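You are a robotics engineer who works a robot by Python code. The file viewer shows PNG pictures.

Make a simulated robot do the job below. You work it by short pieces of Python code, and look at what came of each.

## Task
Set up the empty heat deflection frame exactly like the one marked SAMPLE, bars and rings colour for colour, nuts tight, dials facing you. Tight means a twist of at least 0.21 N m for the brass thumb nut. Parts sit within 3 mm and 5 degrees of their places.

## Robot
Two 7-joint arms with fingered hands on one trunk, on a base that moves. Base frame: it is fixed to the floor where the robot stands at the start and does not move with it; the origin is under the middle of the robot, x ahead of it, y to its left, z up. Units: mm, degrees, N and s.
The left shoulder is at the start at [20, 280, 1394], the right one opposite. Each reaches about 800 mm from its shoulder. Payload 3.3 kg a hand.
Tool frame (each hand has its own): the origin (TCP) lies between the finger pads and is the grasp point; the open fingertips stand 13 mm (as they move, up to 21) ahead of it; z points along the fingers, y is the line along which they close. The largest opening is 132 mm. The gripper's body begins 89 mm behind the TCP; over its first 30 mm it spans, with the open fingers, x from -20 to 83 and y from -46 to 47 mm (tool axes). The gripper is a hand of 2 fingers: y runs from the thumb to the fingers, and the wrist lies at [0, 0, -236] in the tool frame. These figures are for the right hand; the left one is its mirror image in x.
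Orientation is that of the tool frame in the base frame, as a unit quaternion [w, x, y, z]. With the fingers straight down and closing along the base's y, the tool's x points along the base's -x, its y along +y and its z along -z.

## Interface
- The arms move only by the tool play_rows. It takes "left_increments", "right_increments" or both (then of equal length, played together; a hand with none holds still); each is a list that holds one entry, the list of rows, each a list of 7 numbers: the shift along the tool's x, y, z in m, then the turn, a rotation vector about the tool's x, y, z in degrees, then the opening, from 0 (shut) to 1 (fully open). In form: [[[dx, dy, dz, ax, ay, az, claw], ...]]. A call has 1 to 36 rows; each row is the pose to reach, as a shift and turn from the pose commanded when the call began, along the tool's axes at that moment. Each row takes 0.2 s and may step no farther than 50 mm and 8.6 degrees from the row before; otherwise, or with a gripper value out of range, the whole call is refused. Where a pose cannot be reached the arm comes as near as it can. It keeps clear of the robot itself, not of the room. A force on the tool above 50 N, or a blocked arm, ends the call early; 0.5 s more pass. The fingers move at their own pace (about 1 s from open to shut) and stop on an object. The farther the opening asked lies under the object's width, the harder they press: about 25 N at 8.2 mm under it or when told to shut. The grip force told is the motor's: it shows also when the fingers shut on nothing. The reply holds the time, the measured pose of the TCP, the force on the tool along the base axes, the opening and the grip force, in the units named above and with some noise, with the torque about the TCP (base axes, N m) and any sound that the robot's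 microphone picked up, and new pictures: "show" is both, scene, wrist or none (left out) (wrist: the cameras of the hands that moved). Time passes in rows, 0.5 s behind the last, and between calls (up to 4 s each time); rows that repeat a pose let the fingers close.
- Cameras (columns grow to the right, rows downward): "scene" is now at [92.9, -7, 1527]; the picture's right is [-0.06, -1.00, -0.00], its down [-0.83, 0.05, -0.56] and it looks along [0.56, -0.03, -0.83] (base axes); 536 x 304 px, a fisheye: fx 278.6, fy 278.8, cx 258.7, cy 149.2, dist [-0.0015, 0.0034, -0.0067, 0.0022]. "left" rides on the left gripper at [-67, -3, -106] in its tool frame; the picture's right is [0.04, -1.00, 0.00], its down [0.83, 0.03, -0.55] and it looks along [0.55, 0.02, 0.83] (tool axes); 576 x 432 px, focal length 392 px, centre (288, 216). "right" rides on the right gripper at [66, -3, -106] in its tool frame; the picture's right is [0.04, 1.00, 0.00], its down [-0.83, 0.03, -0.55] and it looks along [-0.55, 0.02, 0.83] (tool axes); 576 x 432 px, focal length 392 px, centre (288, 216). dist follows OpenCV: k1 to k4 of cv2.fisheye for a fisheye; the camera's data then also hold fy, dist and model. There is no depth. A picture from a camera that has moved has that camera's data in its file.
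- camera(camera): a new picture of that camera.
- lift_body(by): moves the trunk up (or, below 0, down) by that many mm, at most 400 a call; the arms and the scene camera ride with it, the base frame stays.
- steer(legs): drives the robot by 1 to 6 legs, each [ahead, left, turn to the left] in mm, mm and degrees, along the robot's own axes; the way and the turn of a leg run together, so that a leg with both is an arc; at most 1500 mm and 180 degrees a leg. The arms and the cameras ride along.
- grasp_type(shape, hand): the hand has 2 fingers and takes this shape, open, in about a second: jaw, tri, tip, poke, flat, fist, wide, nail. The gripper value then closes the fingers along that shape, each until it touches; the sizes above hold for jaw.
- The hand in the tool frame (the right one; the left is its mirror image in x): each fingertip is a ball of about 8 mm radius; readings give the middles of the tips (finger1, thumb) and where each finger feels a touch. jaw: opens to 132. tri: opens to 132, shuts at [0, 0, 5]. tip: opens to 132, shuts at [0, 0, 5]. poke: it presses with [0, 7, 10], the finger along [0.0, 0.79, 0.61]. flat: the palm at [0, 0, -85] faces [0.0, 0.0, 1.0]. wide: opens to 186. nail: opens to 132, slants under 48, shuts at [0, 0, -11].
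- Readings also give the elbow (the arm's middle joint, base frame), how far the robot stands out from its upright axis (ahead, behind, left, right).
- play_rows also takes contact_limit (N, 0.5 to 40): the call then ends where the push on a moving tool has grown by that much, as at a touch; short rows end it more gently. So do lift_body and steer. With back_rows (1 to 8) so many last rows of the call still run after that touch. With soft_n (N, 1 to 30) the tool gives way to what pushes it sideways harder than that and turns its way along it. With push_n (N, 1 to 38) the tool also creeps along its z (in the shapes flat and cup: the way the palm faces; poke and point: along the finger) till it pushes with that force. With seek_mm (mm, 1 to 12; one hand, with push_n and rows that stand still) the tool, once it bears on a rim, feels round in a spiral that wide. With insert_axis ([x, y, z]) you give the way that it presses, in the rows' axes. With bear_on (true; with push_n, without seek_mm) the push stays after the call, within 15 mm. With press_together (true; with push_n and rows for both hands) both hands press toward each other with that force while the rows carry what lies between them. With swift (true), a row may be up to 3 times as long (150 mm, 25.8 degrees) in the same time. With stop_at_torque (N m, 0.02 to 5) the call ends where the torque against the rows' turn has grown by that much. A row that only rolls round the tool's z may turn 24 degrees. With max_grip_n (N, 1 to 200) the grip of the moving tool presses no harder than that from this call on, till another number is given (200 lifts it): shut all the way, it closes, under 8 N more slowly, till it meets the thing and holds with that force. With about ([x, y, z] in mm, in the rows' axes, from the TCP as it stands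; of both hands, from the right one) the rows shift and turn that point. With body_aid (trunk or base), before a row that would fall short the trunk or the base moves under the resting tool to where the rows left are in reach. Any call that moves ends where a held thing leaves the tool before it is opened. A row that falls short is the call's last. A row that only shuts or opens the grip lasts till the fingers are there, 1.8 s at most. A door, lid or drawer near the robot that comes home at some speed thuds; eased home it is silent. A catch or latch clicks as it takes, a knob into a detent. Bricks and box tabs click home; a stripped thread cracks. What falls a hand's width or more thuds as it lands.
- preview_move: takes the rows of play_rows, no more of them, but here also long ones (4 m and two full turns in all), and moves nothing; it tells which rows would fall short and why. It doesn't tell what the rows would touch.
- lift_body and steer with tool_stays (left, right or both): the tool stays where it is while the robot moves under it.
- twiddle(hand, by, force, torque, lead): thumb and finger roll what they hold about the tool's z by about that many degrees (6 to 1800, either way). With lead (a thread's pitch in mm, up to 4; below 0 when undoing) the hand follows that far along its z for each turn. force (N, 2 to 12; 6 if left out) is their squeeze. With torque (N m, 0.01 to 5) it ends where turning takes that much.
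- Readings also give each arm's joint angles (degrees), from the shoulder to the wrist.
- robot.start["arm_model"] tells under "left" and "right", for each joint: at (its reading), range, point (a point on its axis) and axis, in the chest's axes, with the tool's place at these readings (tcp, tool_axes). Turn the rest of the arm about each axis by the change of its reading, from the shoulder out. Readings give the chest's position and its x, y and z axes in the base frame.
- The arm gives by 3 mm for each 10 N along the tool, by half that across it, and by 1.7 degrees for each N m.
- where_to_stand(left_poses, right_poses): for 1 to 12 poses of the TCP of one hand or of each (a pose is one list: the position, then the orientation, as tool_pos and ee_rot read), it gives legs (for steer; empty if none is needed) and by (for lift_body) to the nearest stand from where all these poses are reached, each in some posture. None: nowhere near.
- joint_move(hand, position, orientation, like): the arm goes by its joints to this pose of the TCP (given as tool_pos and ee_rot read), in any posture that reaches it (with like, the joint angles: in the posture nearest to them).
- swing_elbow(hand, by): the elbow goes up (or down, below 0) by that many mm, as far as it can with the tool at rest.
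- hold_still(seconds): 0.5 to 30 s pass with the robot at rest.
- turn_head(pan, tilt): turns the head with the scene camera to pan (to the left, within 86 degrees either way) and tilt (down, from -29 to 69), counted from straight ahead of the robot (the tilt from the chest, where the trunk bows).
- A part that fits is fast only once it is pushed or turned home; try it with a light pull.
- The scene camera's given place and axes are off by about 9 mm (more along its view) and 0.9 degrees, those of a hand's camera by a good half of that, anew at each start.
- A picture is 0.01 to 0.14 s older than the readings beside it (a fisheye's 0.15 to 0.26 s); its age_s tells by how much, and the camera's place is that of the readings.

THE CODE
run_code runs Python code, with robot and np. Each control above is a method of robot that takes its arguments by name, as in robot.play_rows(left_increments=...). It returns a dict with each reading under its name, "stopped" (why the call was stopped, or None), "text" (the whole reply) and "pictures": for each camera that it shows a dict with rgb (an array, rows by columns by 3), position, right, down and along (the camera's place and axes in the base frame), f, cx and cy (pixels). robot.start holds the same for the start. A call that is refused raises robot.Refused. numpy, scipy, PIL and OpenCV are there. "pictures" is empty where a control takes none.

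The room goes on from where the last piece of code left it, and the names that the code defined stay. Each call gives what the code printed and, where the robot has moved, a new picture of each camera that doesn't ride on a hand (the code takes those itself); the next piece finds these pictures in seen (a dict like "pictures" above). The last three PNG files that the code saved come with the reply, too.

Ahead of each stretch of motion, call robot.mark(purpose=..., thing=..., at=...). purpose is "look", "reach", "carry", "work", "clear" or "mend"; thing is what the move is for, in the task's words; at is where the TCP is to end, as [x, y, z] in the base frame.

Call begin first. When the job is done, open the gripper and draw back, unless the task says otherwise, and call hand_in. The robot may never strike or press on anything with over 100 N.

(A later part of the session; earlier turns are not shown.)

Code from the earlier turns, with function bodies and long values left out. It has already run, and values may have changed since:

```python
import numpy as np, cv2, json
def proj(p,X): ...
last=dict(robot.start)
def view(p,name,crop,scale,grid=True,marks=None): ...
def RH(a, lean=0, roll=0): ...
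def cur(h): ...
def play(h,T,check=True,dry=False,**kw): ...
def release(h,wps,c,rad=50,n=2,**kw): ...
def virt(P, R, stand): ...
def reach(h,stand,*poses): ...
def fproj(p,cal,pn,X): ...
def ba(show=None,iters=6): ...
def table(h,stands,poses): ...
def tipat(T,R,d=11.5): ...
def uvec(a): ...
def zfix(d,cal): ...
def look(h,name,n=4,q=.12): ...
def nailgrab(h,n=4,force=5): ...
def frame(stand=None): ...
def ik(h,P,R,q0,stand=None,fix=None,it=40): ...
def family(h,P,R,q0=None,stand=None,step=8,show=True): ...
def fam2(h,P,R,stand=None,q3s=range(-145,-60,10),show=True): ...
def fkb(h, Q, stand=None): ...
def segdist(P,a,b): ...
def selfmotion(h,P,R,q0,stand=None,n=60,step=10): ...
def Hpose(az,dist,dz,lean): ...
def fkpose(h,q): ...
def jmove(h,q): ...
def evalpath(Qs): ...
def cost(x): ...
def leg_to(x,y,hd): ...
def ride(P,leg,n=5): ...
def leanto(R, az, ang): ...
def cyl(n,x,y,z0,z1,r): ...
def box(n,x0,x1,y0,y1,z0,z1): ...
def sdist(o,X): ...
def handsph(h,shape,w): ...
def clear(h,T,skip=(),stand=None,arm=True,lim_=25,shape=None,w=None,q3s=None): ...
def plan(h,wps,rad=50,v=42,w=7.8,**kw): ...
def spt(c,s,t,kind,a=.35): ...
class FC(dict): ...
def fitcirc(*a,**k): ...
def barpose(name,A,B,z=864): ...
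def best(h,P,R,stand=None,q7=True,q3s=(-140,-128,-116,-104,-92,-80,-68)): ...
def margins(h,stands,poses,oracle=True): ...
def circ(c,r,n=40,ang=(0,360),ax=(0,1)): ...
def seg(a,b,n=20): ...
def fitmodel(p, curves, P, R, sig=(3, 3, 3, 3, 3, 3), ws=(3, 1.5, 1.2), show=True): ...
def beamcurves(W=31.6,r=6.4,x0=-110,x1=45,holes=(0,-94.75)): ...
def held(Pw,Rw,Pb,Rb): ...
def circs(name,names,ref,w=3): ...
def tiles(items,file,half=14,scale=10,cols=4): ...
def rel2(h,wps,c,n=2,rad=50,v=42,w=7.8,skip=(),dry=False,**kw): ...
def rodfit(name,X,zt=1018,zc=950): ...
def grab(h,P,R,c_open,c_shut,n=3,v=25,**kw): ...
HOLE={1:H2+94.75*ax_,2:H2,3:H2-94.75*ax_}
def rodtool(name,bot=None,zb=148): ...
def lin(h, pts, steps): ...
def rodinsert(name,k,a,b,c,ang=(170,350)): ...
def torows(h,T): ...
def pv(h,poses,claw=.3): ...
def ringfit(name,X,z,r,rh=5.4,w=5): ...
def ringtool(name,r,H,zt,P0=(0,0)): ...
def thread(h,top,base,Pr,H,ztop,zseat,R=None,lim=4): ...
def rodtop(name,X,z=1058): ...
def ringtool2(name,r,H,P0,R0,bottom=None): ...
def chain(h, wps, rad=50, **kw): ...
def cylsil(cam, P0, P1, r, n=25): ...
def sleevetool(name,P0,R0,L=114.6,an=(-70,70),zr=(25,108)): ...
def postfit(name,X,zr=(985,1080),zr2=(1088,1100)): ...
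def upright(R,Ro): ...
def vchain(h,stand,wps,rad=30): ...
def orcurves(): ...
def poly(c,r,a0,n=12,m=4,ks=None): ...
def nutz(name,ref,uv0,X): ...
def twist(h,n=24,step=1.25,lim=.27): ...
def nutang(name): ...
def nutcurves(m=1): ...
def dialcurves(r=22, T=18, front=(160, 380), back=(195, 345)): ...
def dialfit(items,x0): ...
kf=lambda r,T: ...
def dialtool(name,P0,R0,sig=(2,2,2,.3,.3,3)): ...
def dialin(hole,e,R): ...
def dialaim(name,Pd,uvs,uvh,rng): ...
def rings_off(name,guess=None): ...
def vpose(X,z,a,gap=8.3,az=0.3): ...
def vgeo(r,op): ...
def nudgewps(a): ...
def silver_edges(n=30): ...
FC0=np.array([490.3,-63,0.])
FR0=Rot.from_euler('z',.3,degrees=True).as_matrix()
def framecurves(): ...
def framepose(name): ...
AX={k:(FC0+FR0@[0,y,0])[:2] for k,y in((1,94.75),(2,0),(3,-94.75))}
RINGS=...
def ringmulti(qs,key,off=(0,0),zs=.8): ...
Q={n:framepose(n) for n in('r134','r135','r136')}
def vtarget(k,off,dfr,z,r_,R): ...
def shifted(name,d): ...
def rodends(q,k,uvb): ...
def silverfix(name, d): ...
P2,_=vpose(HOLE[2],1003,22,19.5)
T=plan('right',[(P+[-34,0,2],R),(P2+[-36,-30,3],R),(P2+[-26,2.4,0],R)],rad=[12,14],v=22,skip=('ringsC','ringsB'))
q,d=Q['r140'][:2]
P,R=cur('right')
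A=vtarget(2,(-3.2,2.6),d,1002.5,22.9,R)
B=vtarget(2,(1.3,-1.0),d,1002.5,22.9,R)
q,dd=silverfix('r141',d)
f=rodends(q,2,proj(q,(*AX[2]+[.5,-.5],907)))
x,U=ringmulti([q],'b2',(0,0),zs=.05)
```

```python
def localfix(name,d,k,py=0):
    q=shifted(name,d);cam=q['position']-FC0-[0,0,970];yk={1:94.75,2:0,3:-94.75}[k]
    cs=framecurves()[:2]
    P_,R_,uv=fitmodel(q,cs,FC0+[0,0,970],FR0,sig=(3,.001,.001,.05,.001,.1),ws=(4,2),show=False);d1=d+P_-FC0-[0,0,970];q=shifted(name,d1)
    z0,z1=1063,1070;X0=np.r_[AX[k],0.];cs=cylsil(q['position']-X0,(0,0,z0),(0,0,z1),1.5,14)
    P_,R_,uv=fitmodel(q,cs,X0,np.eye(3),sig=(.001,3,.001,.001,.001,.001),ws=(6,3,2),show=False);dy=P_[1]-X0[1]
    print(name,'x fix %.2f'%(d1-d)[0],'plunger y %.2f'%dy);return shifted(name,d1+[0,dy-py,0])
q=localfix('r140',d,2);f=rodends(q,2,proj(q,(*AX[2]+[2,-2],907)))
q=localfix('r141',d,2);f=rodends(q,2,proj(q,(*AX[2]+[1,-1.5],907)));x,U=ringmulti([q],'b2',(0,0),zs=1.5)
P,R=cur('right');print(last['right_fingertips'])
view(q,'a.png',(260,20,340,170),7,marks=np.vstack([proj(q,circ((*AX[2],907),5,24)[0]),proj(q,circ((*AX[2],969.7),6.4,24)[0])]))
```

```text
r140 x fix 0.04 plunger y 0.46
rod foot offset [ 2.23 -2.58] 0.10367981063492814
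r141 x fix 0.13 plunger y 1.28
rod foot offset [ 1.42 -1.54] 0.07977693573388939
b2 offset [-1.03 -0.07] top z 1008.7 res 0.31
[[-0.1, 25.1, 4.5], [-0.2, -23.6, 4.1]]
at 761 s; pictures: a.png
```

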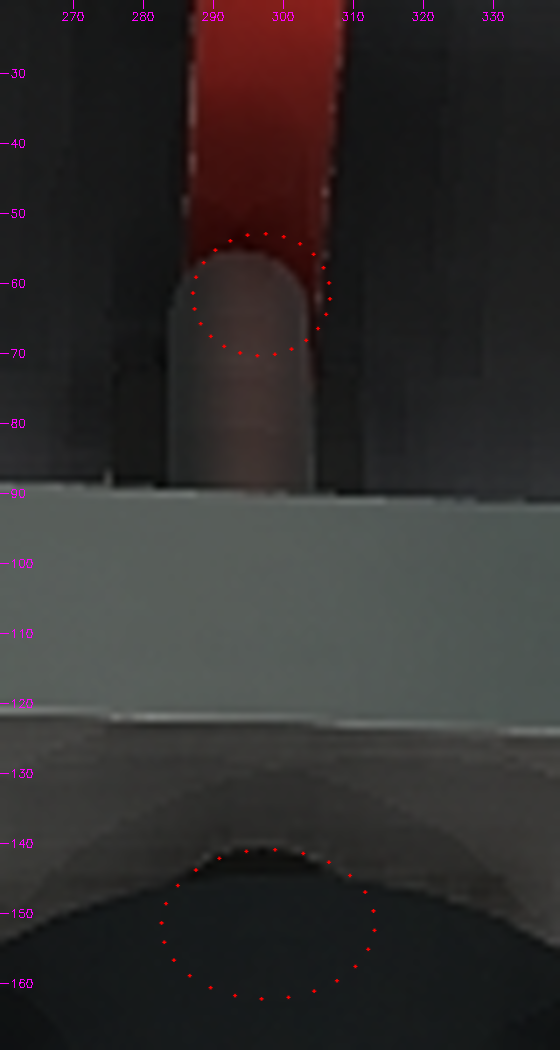

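```python
r=play('right',lin('right',[(P+[1.2,-1.4,0],None)],[.9]),contact_limit=10)
look('right','r142');q=localfix('r142',d,2,py=.3);f=rodends(q,2,proj(q,(*AX[2]+[.5,-.5],907)));x,U=ringmulti([q],'b2',(0,0),zs=1.5)
view(q,'a.png',(190,20,400,420),2.6,marks=np.vstack([proj(q,circ((*AX[2],907),5,24)[0]),proj(q,circ((*AX[2],969.7),6.4,24)[0])]))
```

```text
t 762.0 stopped: None
  right [470.5, -66.8, 1006.6] head -179.78 z [0.375, 0.003, -0.927] F [-0.8, 1.8, 0.1] T [0.01, 0.01, 0.0] open 31.2 grip 0.0 q [98.2, 16.1, -121.7, 109.6, -69.0, -22.3, 116.0]
  | right_touch: [[-4.3, 17.8, 6.3], -]
  | right joints allow a turn about the tool's z of: [60.0, -290.0]
r142 cam-cmd [-0.23  0.86  0.9 ] read-cmd [-0.01 -0.66  0.11] rot [-0.06  0.02  0.04]
r142 x fix 0.65 plunger y 1.12
rod foot offset [ 0.95 -0.88] 0.11913683447865694
b2 offset [-0.2  -1.33] top z 1009.1 res 0.21
at 762 s; pictures: scene, a.png
```

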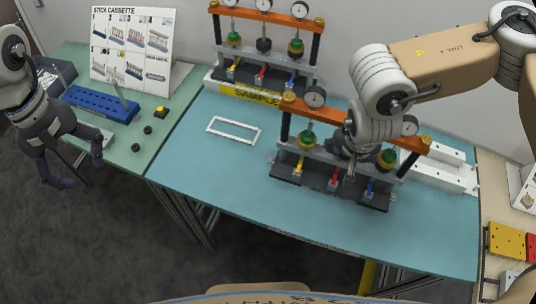

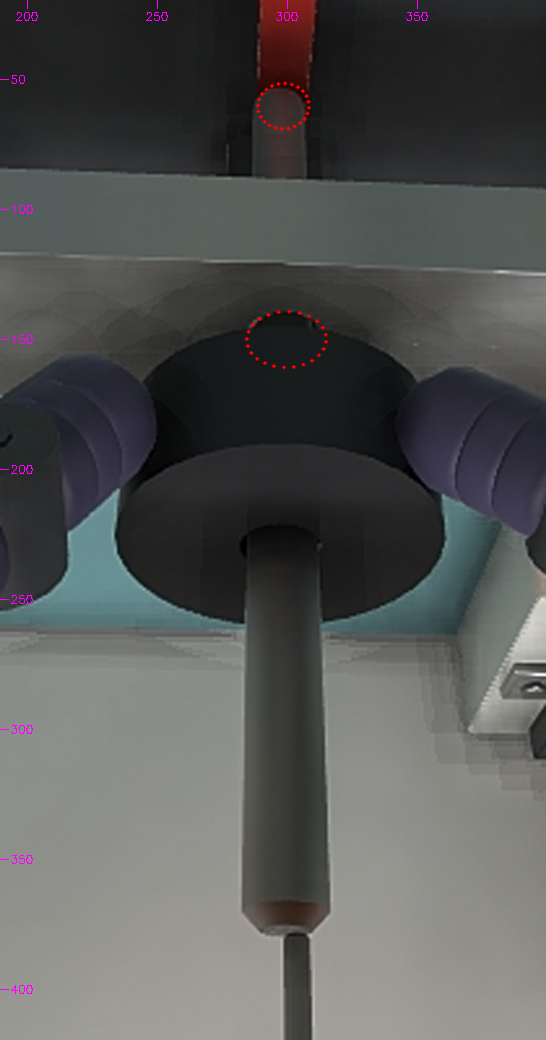

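```python
P,R=cur('right')
r=play('right',lin('right',[(P+[.9,-.7,0],None)],[.6]),contact_limit=10)
look('right','r143');q=localfix('r143',d,2,py=.3);f=rodends(q,2,proj(q,(*AX[2]+[.3,-.3],907)))
P,R=cur('right')
P1,_=vpose(HOLE[1],1009,22,vgeo(16,20))
robot.mark(purpose='mend',thing='leaning rod and rings of station 1',at=[float(v) for v in P1.round()])
T=plan('right',[(P+[-34,1,2],R),(P1+[-42,-30,3],R,.17),(P1+[-30,-1.5,0],R,20/132)],rad=[12,14],v=20,skip=('ringsA','ringsB'))
play('right',T)
look('right','r144');Q['r144']=framepose('r144');q,d=Q['r144'][:2]
print(last['right_fingertips'],last['right_opening'])
for k,o in((2,(0,0)),(1,(1.6,.7))): f=rodends(q,k,proj(q,(*AX[k]+o,907)))
x,U=ringmulti([q],'g1',(-2.4,-1.5),zs=1)
view(q,'a.png',(0,0,576,432),1.8,marks=np.vstack(U+[proj(q,[(*AX[k],1058) for k in(1,2,3)])]))
```

```text
t 762.6 stopped: None
  right [470.7, -67.3, 1006.6] head -179.78 z [0.375, 0.003, -0.927] F [-0.5, 1.8, 0.5] T [0.01, 0.04, 0.01] open 31.2 grip 0.1 q [98.2, 16.3, -121.7, 109.6, -69.0, -22.3, 115.9]
  | right_touch: [[-3.7, 19.5, 7.4], -]
  | right joints allow a turn about the tool's z of: [60.0, -290.0]
r143 cam-cmd [-0.86  0.89  0.58] read-cmd [-0.63 -0.67 -0.19] rot [0.01 0.   0.01]
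r143 x fix 1.12 plunger y 1.13
rod foot offset [ 0.81 -0.9 ] 0.11426471229287154
9 rows; every row is in reach
near: [(11, 'collarB', 'finger', 0), (18, 'rodB', 'finger', 0), (24, 'orangeTop', 'finger', 0), (25, 'beam', 'finger', 0)]
t 764.8 stopped: None
  right [442.7, 29.2, 1012.6] head -179.76 z [0.373, 0.001, -0.928] F [0.9, -0.9, -0.7] T [0.0, -0.04, 0.01] open 20.7 grip 0.2 q [98.3, -2.7, -119.3, 93.6, -70.6, -13.0, 119.8]
  | right joints allow a turn about the tool's z of: [60.0, -150.0]
r144 cam-cmd [ 0.8   0.15 -0.58] read-cmd [ 0.14 -0.96 -1.04] rot [-0.12  0.04 -0.04]
r144 frame at [491.06 -62.5  968.91] [-0.03 -0.17 -0.12]
[[-0.3, 18.2, 4.9], [-0.5, -18.9, 4.8]] 20.7
rod foot offset [ 0.35 -1.41] 0.099261369208308
rod foot offset [1.29 0.65] 0.11400864316317236
g1 offset [-3.04 -2.42] top z 1013.6 res 0.24
at 765 s; pictures: scene, a.png
```

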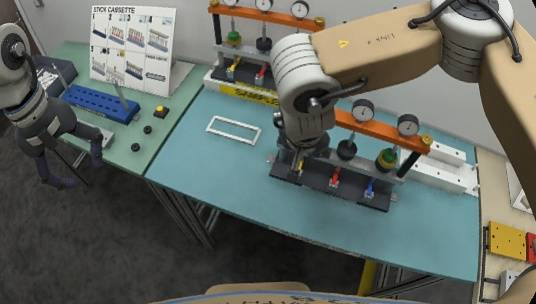

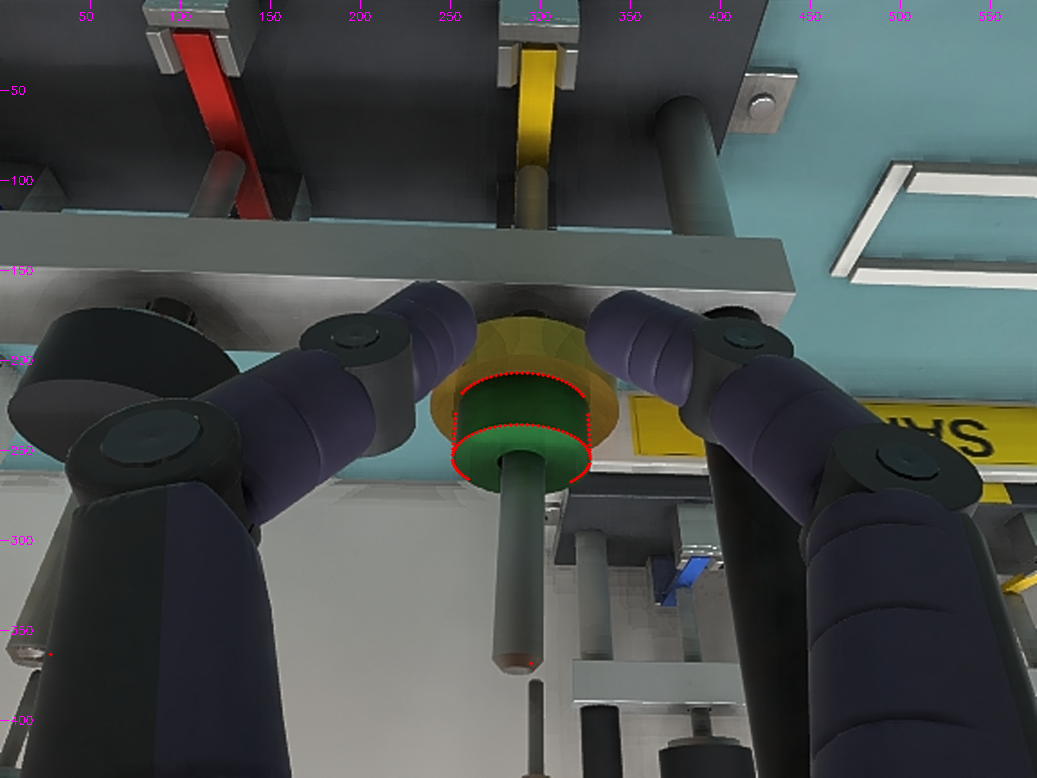

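```python
d=np.array([0,.3,-.3]);q=shifted('r144',d)
P_,R_,uv=fitmodel(q,framecurves()[:2],FC0+[0,0,970],FR0,sig=(3,.001,.001,.05,.001,.1),ws=(4,2),show=False);d=d+P_-FC0-[0,0,970];print(d)
q=shifted('r144',d);f=rodends(q,1,proj(q,(*AX[1]+[1.5,.7],907)));x,U=ringmulti([q],'g1',(-2.4,-1.5),zs=1)
P,R=cur('right')
A=vtarget(1,(-2.6,-2.0),d,1009.5,16,R);B=vtarget(1,(1.6,0.9),d,1009.5,16,R);print(P,A,B)
r=play('right',lin('right',[(A+[-4,0,0],None),(A,None),(B,None)],[5,2,1.1]),contact_limit=10)
look('right','r145');q=localfix('r145',d,1,py=.8);f=rodends(q,1,proj(q,(*AX[1]+[.5,.3],907)));x,U=ringmulti([q],'g1',(0,0),zs=1.5)
view(q,'a.png',(190,20,400,420),2.6,marks=np.vstack([proj(q,circ((*AX[1],907),5,24)[0]),proj(q,circ((*AX[1],969.7),6.4,24)[0])]))
```

```text
[-0.19  0.3  -0.3 ]
rod foot offset [1.97 0.79] 0.10571620916339883
g1 offset [-2.03 -2.17] top z 1012.7 res 0.26
[ 442.84   30.1  1013.33] [ 469.97   30.31 1013.7 ] [ 474.17   33.21 1013.7 ]
t 767.7 stopped: None
  right [473.7, 33.1, 1014.0] head -179.78 z [0.373, 0.003, -0.928] F [-1.0, 0.0, 0.4] T [-0.01, -0.03, 0.02] open 19.3 grip 0.0 q [98.0, -1.3, -120.3, 87.1, -68.0, -11.2, 112.2]
  | right_touch: [[-1.0, 17.5, 13.8], [-5.2, -12.9, 7.1]]
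  | right joints allow a turn about the tool's z of: [70.0, -300.0]
r145 cam-cmd [-0.31 -0.53 -0.04] read-cmd [-0.47 -0.11  0.3 ] rot [ 0.08 -0.   -0.04]
r145 x fix 0.09 plunger y 0.65
rod foot offset [1.22 0.01] 0.0977539093916194
g1 offset [0.17 0.17] top z 1013.6 res 0.19
at 768 s; pictures: scene, a.png
```

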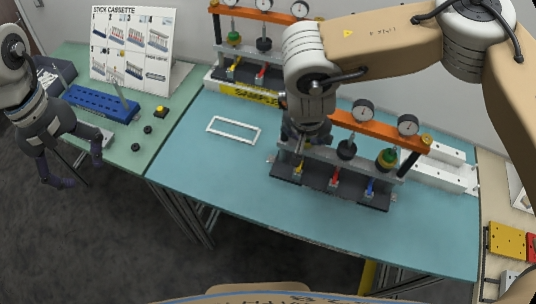

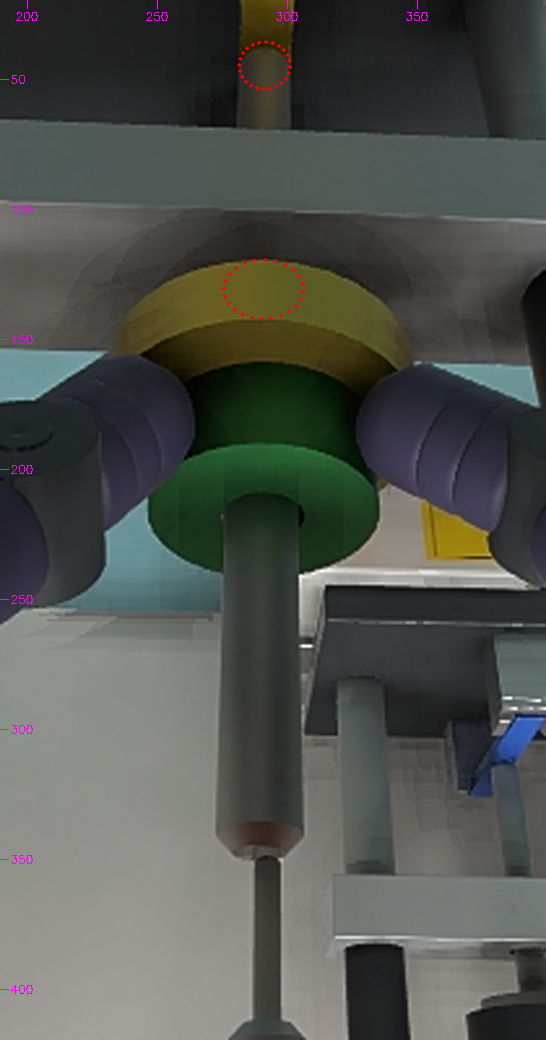

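```python
P,R=cur('right')
r=play('right',lin('right',[(P+[1.3,.2,.7],None)],[.8]),contact_limit=10)
look('right','r146');q=localfix('r146',d,1,py=.8);f=rodends(q,1,proj(q,(*AX[1]+[.5,.3],907)))
P,R=cur('right')
robot.mark(purpose='clear',thing='heat deflection frame',at=[350,-63,1150])
T=plan('right',[(P+[-45,0,5],R),((375,-30,1090),RH(180.3,-12),.5),((350,-63,1150),RH(180.3,-5),.95)],rad=[15,40],v=30,skip=('ringsA',))
play('right',T)
look('right','r147');Q['r147']=framepose('r147');q=Q['r147'][0]
U=[]
for key in RINGS: x,u=ringmulti([q],key,(0,0),zs=.3);U+=u
for k in(1,2,3): f=rodends(q,k,proj(q,(*AX[k],907)))
view(q,'a.png',(0,0,576,432),1.8)
view(q,'b.png',(90,110,490,330),2.8,marks=np.vstack([proj(q,circ((*AX[k],1058),2.5,8)[0]) for k in(1,2,3)]+[proj(q,circ((*AX[v[0]],v[2]+.5),v[1],24)[0]) for v in RINGS.values()]))
```

```text
t 768.3 stopped: None
  right [474.8, 33.0, 1014.7] head -179.78 z [0.373, 0.003, -0.928] F [-1.8, 0.3, -0.6] T [-0.01, 0.01, 0.0] open 20.3 grip 0.1 q [98.1, -1.2, -120.3, 86.9, -68.0, -11.1, 111.9]
  | right_touch: [[-5.6, 13.1, 7.2], [-3.7, -12.7, 7.1]]
  | right joints allow a turn about the tool's z of: [70.0, -290.0]
r146 cam-cmd [0.55 0.73 0.66] read-cmd [-0.52 -0.22  0.28] rot [ 0.   -0.01  0.07]
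r146 x fix 0.51 plunger y 1.18
rod foot offset [0.28 0.06] 0.12746242452187612
10 rows; every row is in reach
near: [(13, 'rodA', 'finger', 0), (15, 'sleeveL', 'finger', 0), (16, 'collarA', 'finger', 0), (20, 'orangeTop', 'finger', 0), (20, 'postL', 'finger', 0)]
t 770.8 stopped: None
  right [350.0, -64.7, 1150.2] head -179.53 z [0.094, -0.002, -0.996] F [0.3, 1.1, -0.4] T [0.01, 0.02, 0.05] open 120.6 grip 0.1 q [122.4, 18.2, -106.9, 128.9, -69.7, 15.9, 132.4]
  | right joints allow a turn about the tool's z of: [40.0, -300.0]
r147 cam-cmd [0.59 0.95 0.05] read-cmd [ 0.  -1.7  0.2] rot [-0.07 -0.37  0.12]
r147 frame at [490.9  -62.52 969.98] [-0.07  0.14 -0.11]
y1 offset [ 0.5  -0.98] top z 999.0 res 0.16
g1 offset [ 1.63 -0.48] top z 1012.7 res 0.12
b2 offset [-0.92 -0.79] top z 1008.1 res 0.18
y3 offset [-0.23 -2.12] top z 1018.6 res 0.17
g3 offset [ 0.68 -2.18] top z 1032.3 res 0.16
rod foot offset [0.47 0.63] 0.08347673284990258
rod foot offset [ 1.03 -0.79] 0.11314943960817533
rod foot offset [0.49 0.08] 0.05359256976665097
at 771 s; pictures: scene, a.png, b.png
```

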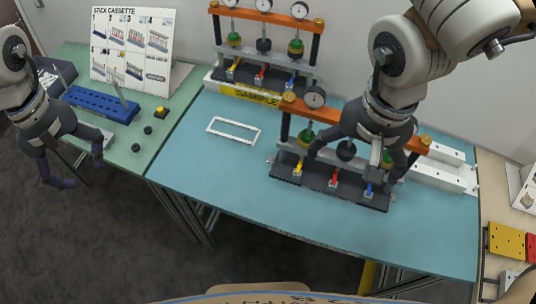

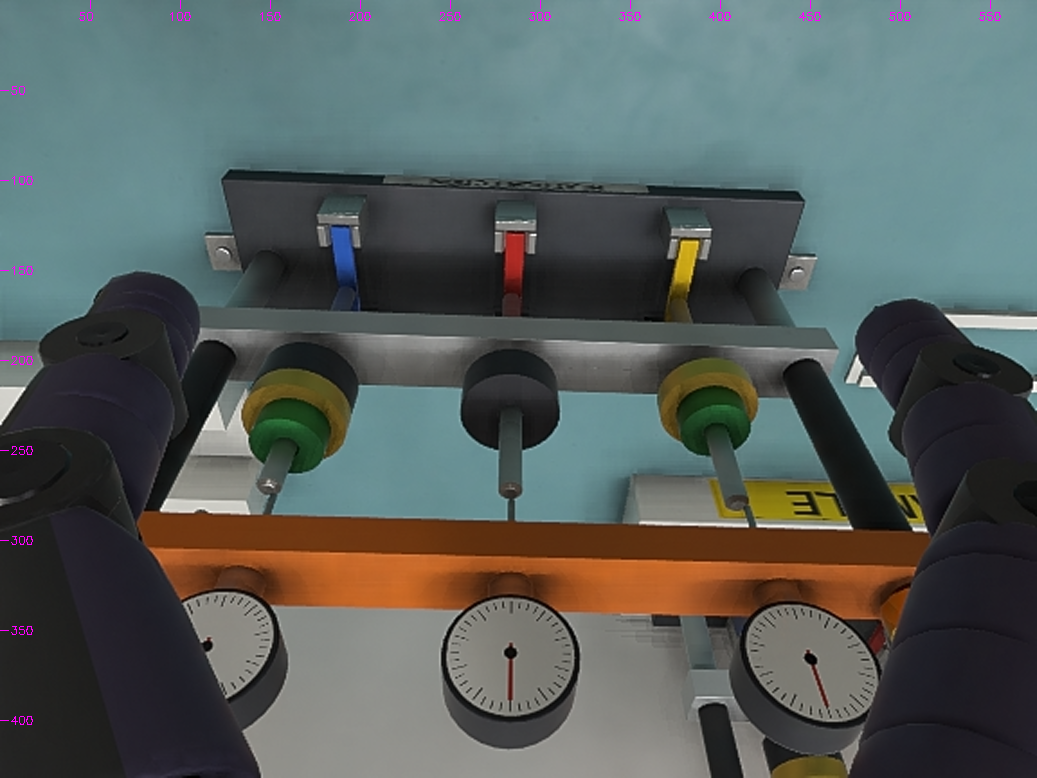

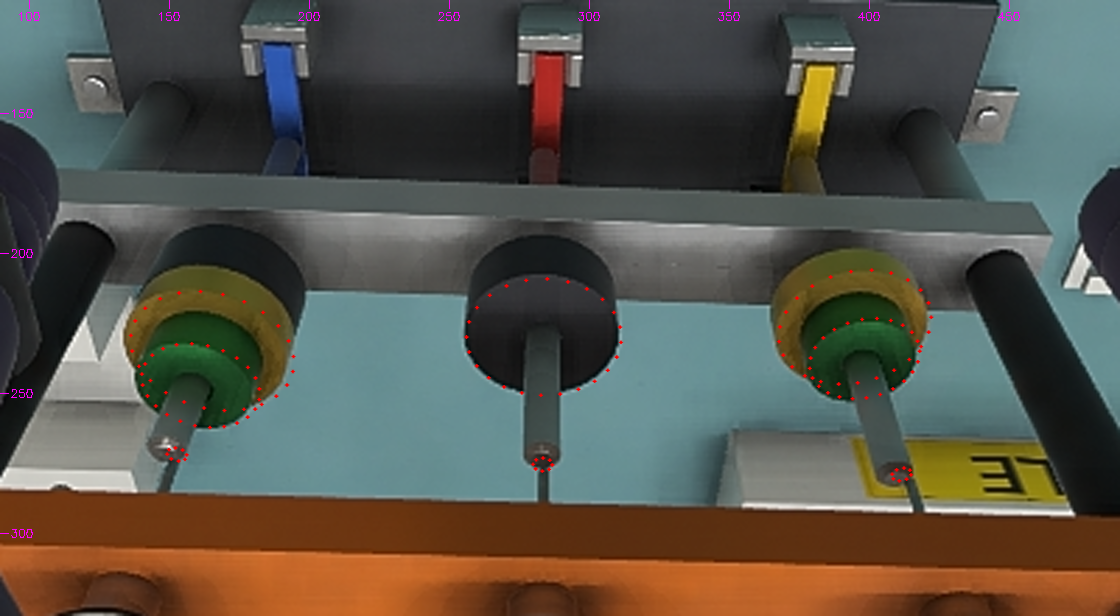

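Request:
hand_in()

```text
Handed in.
```

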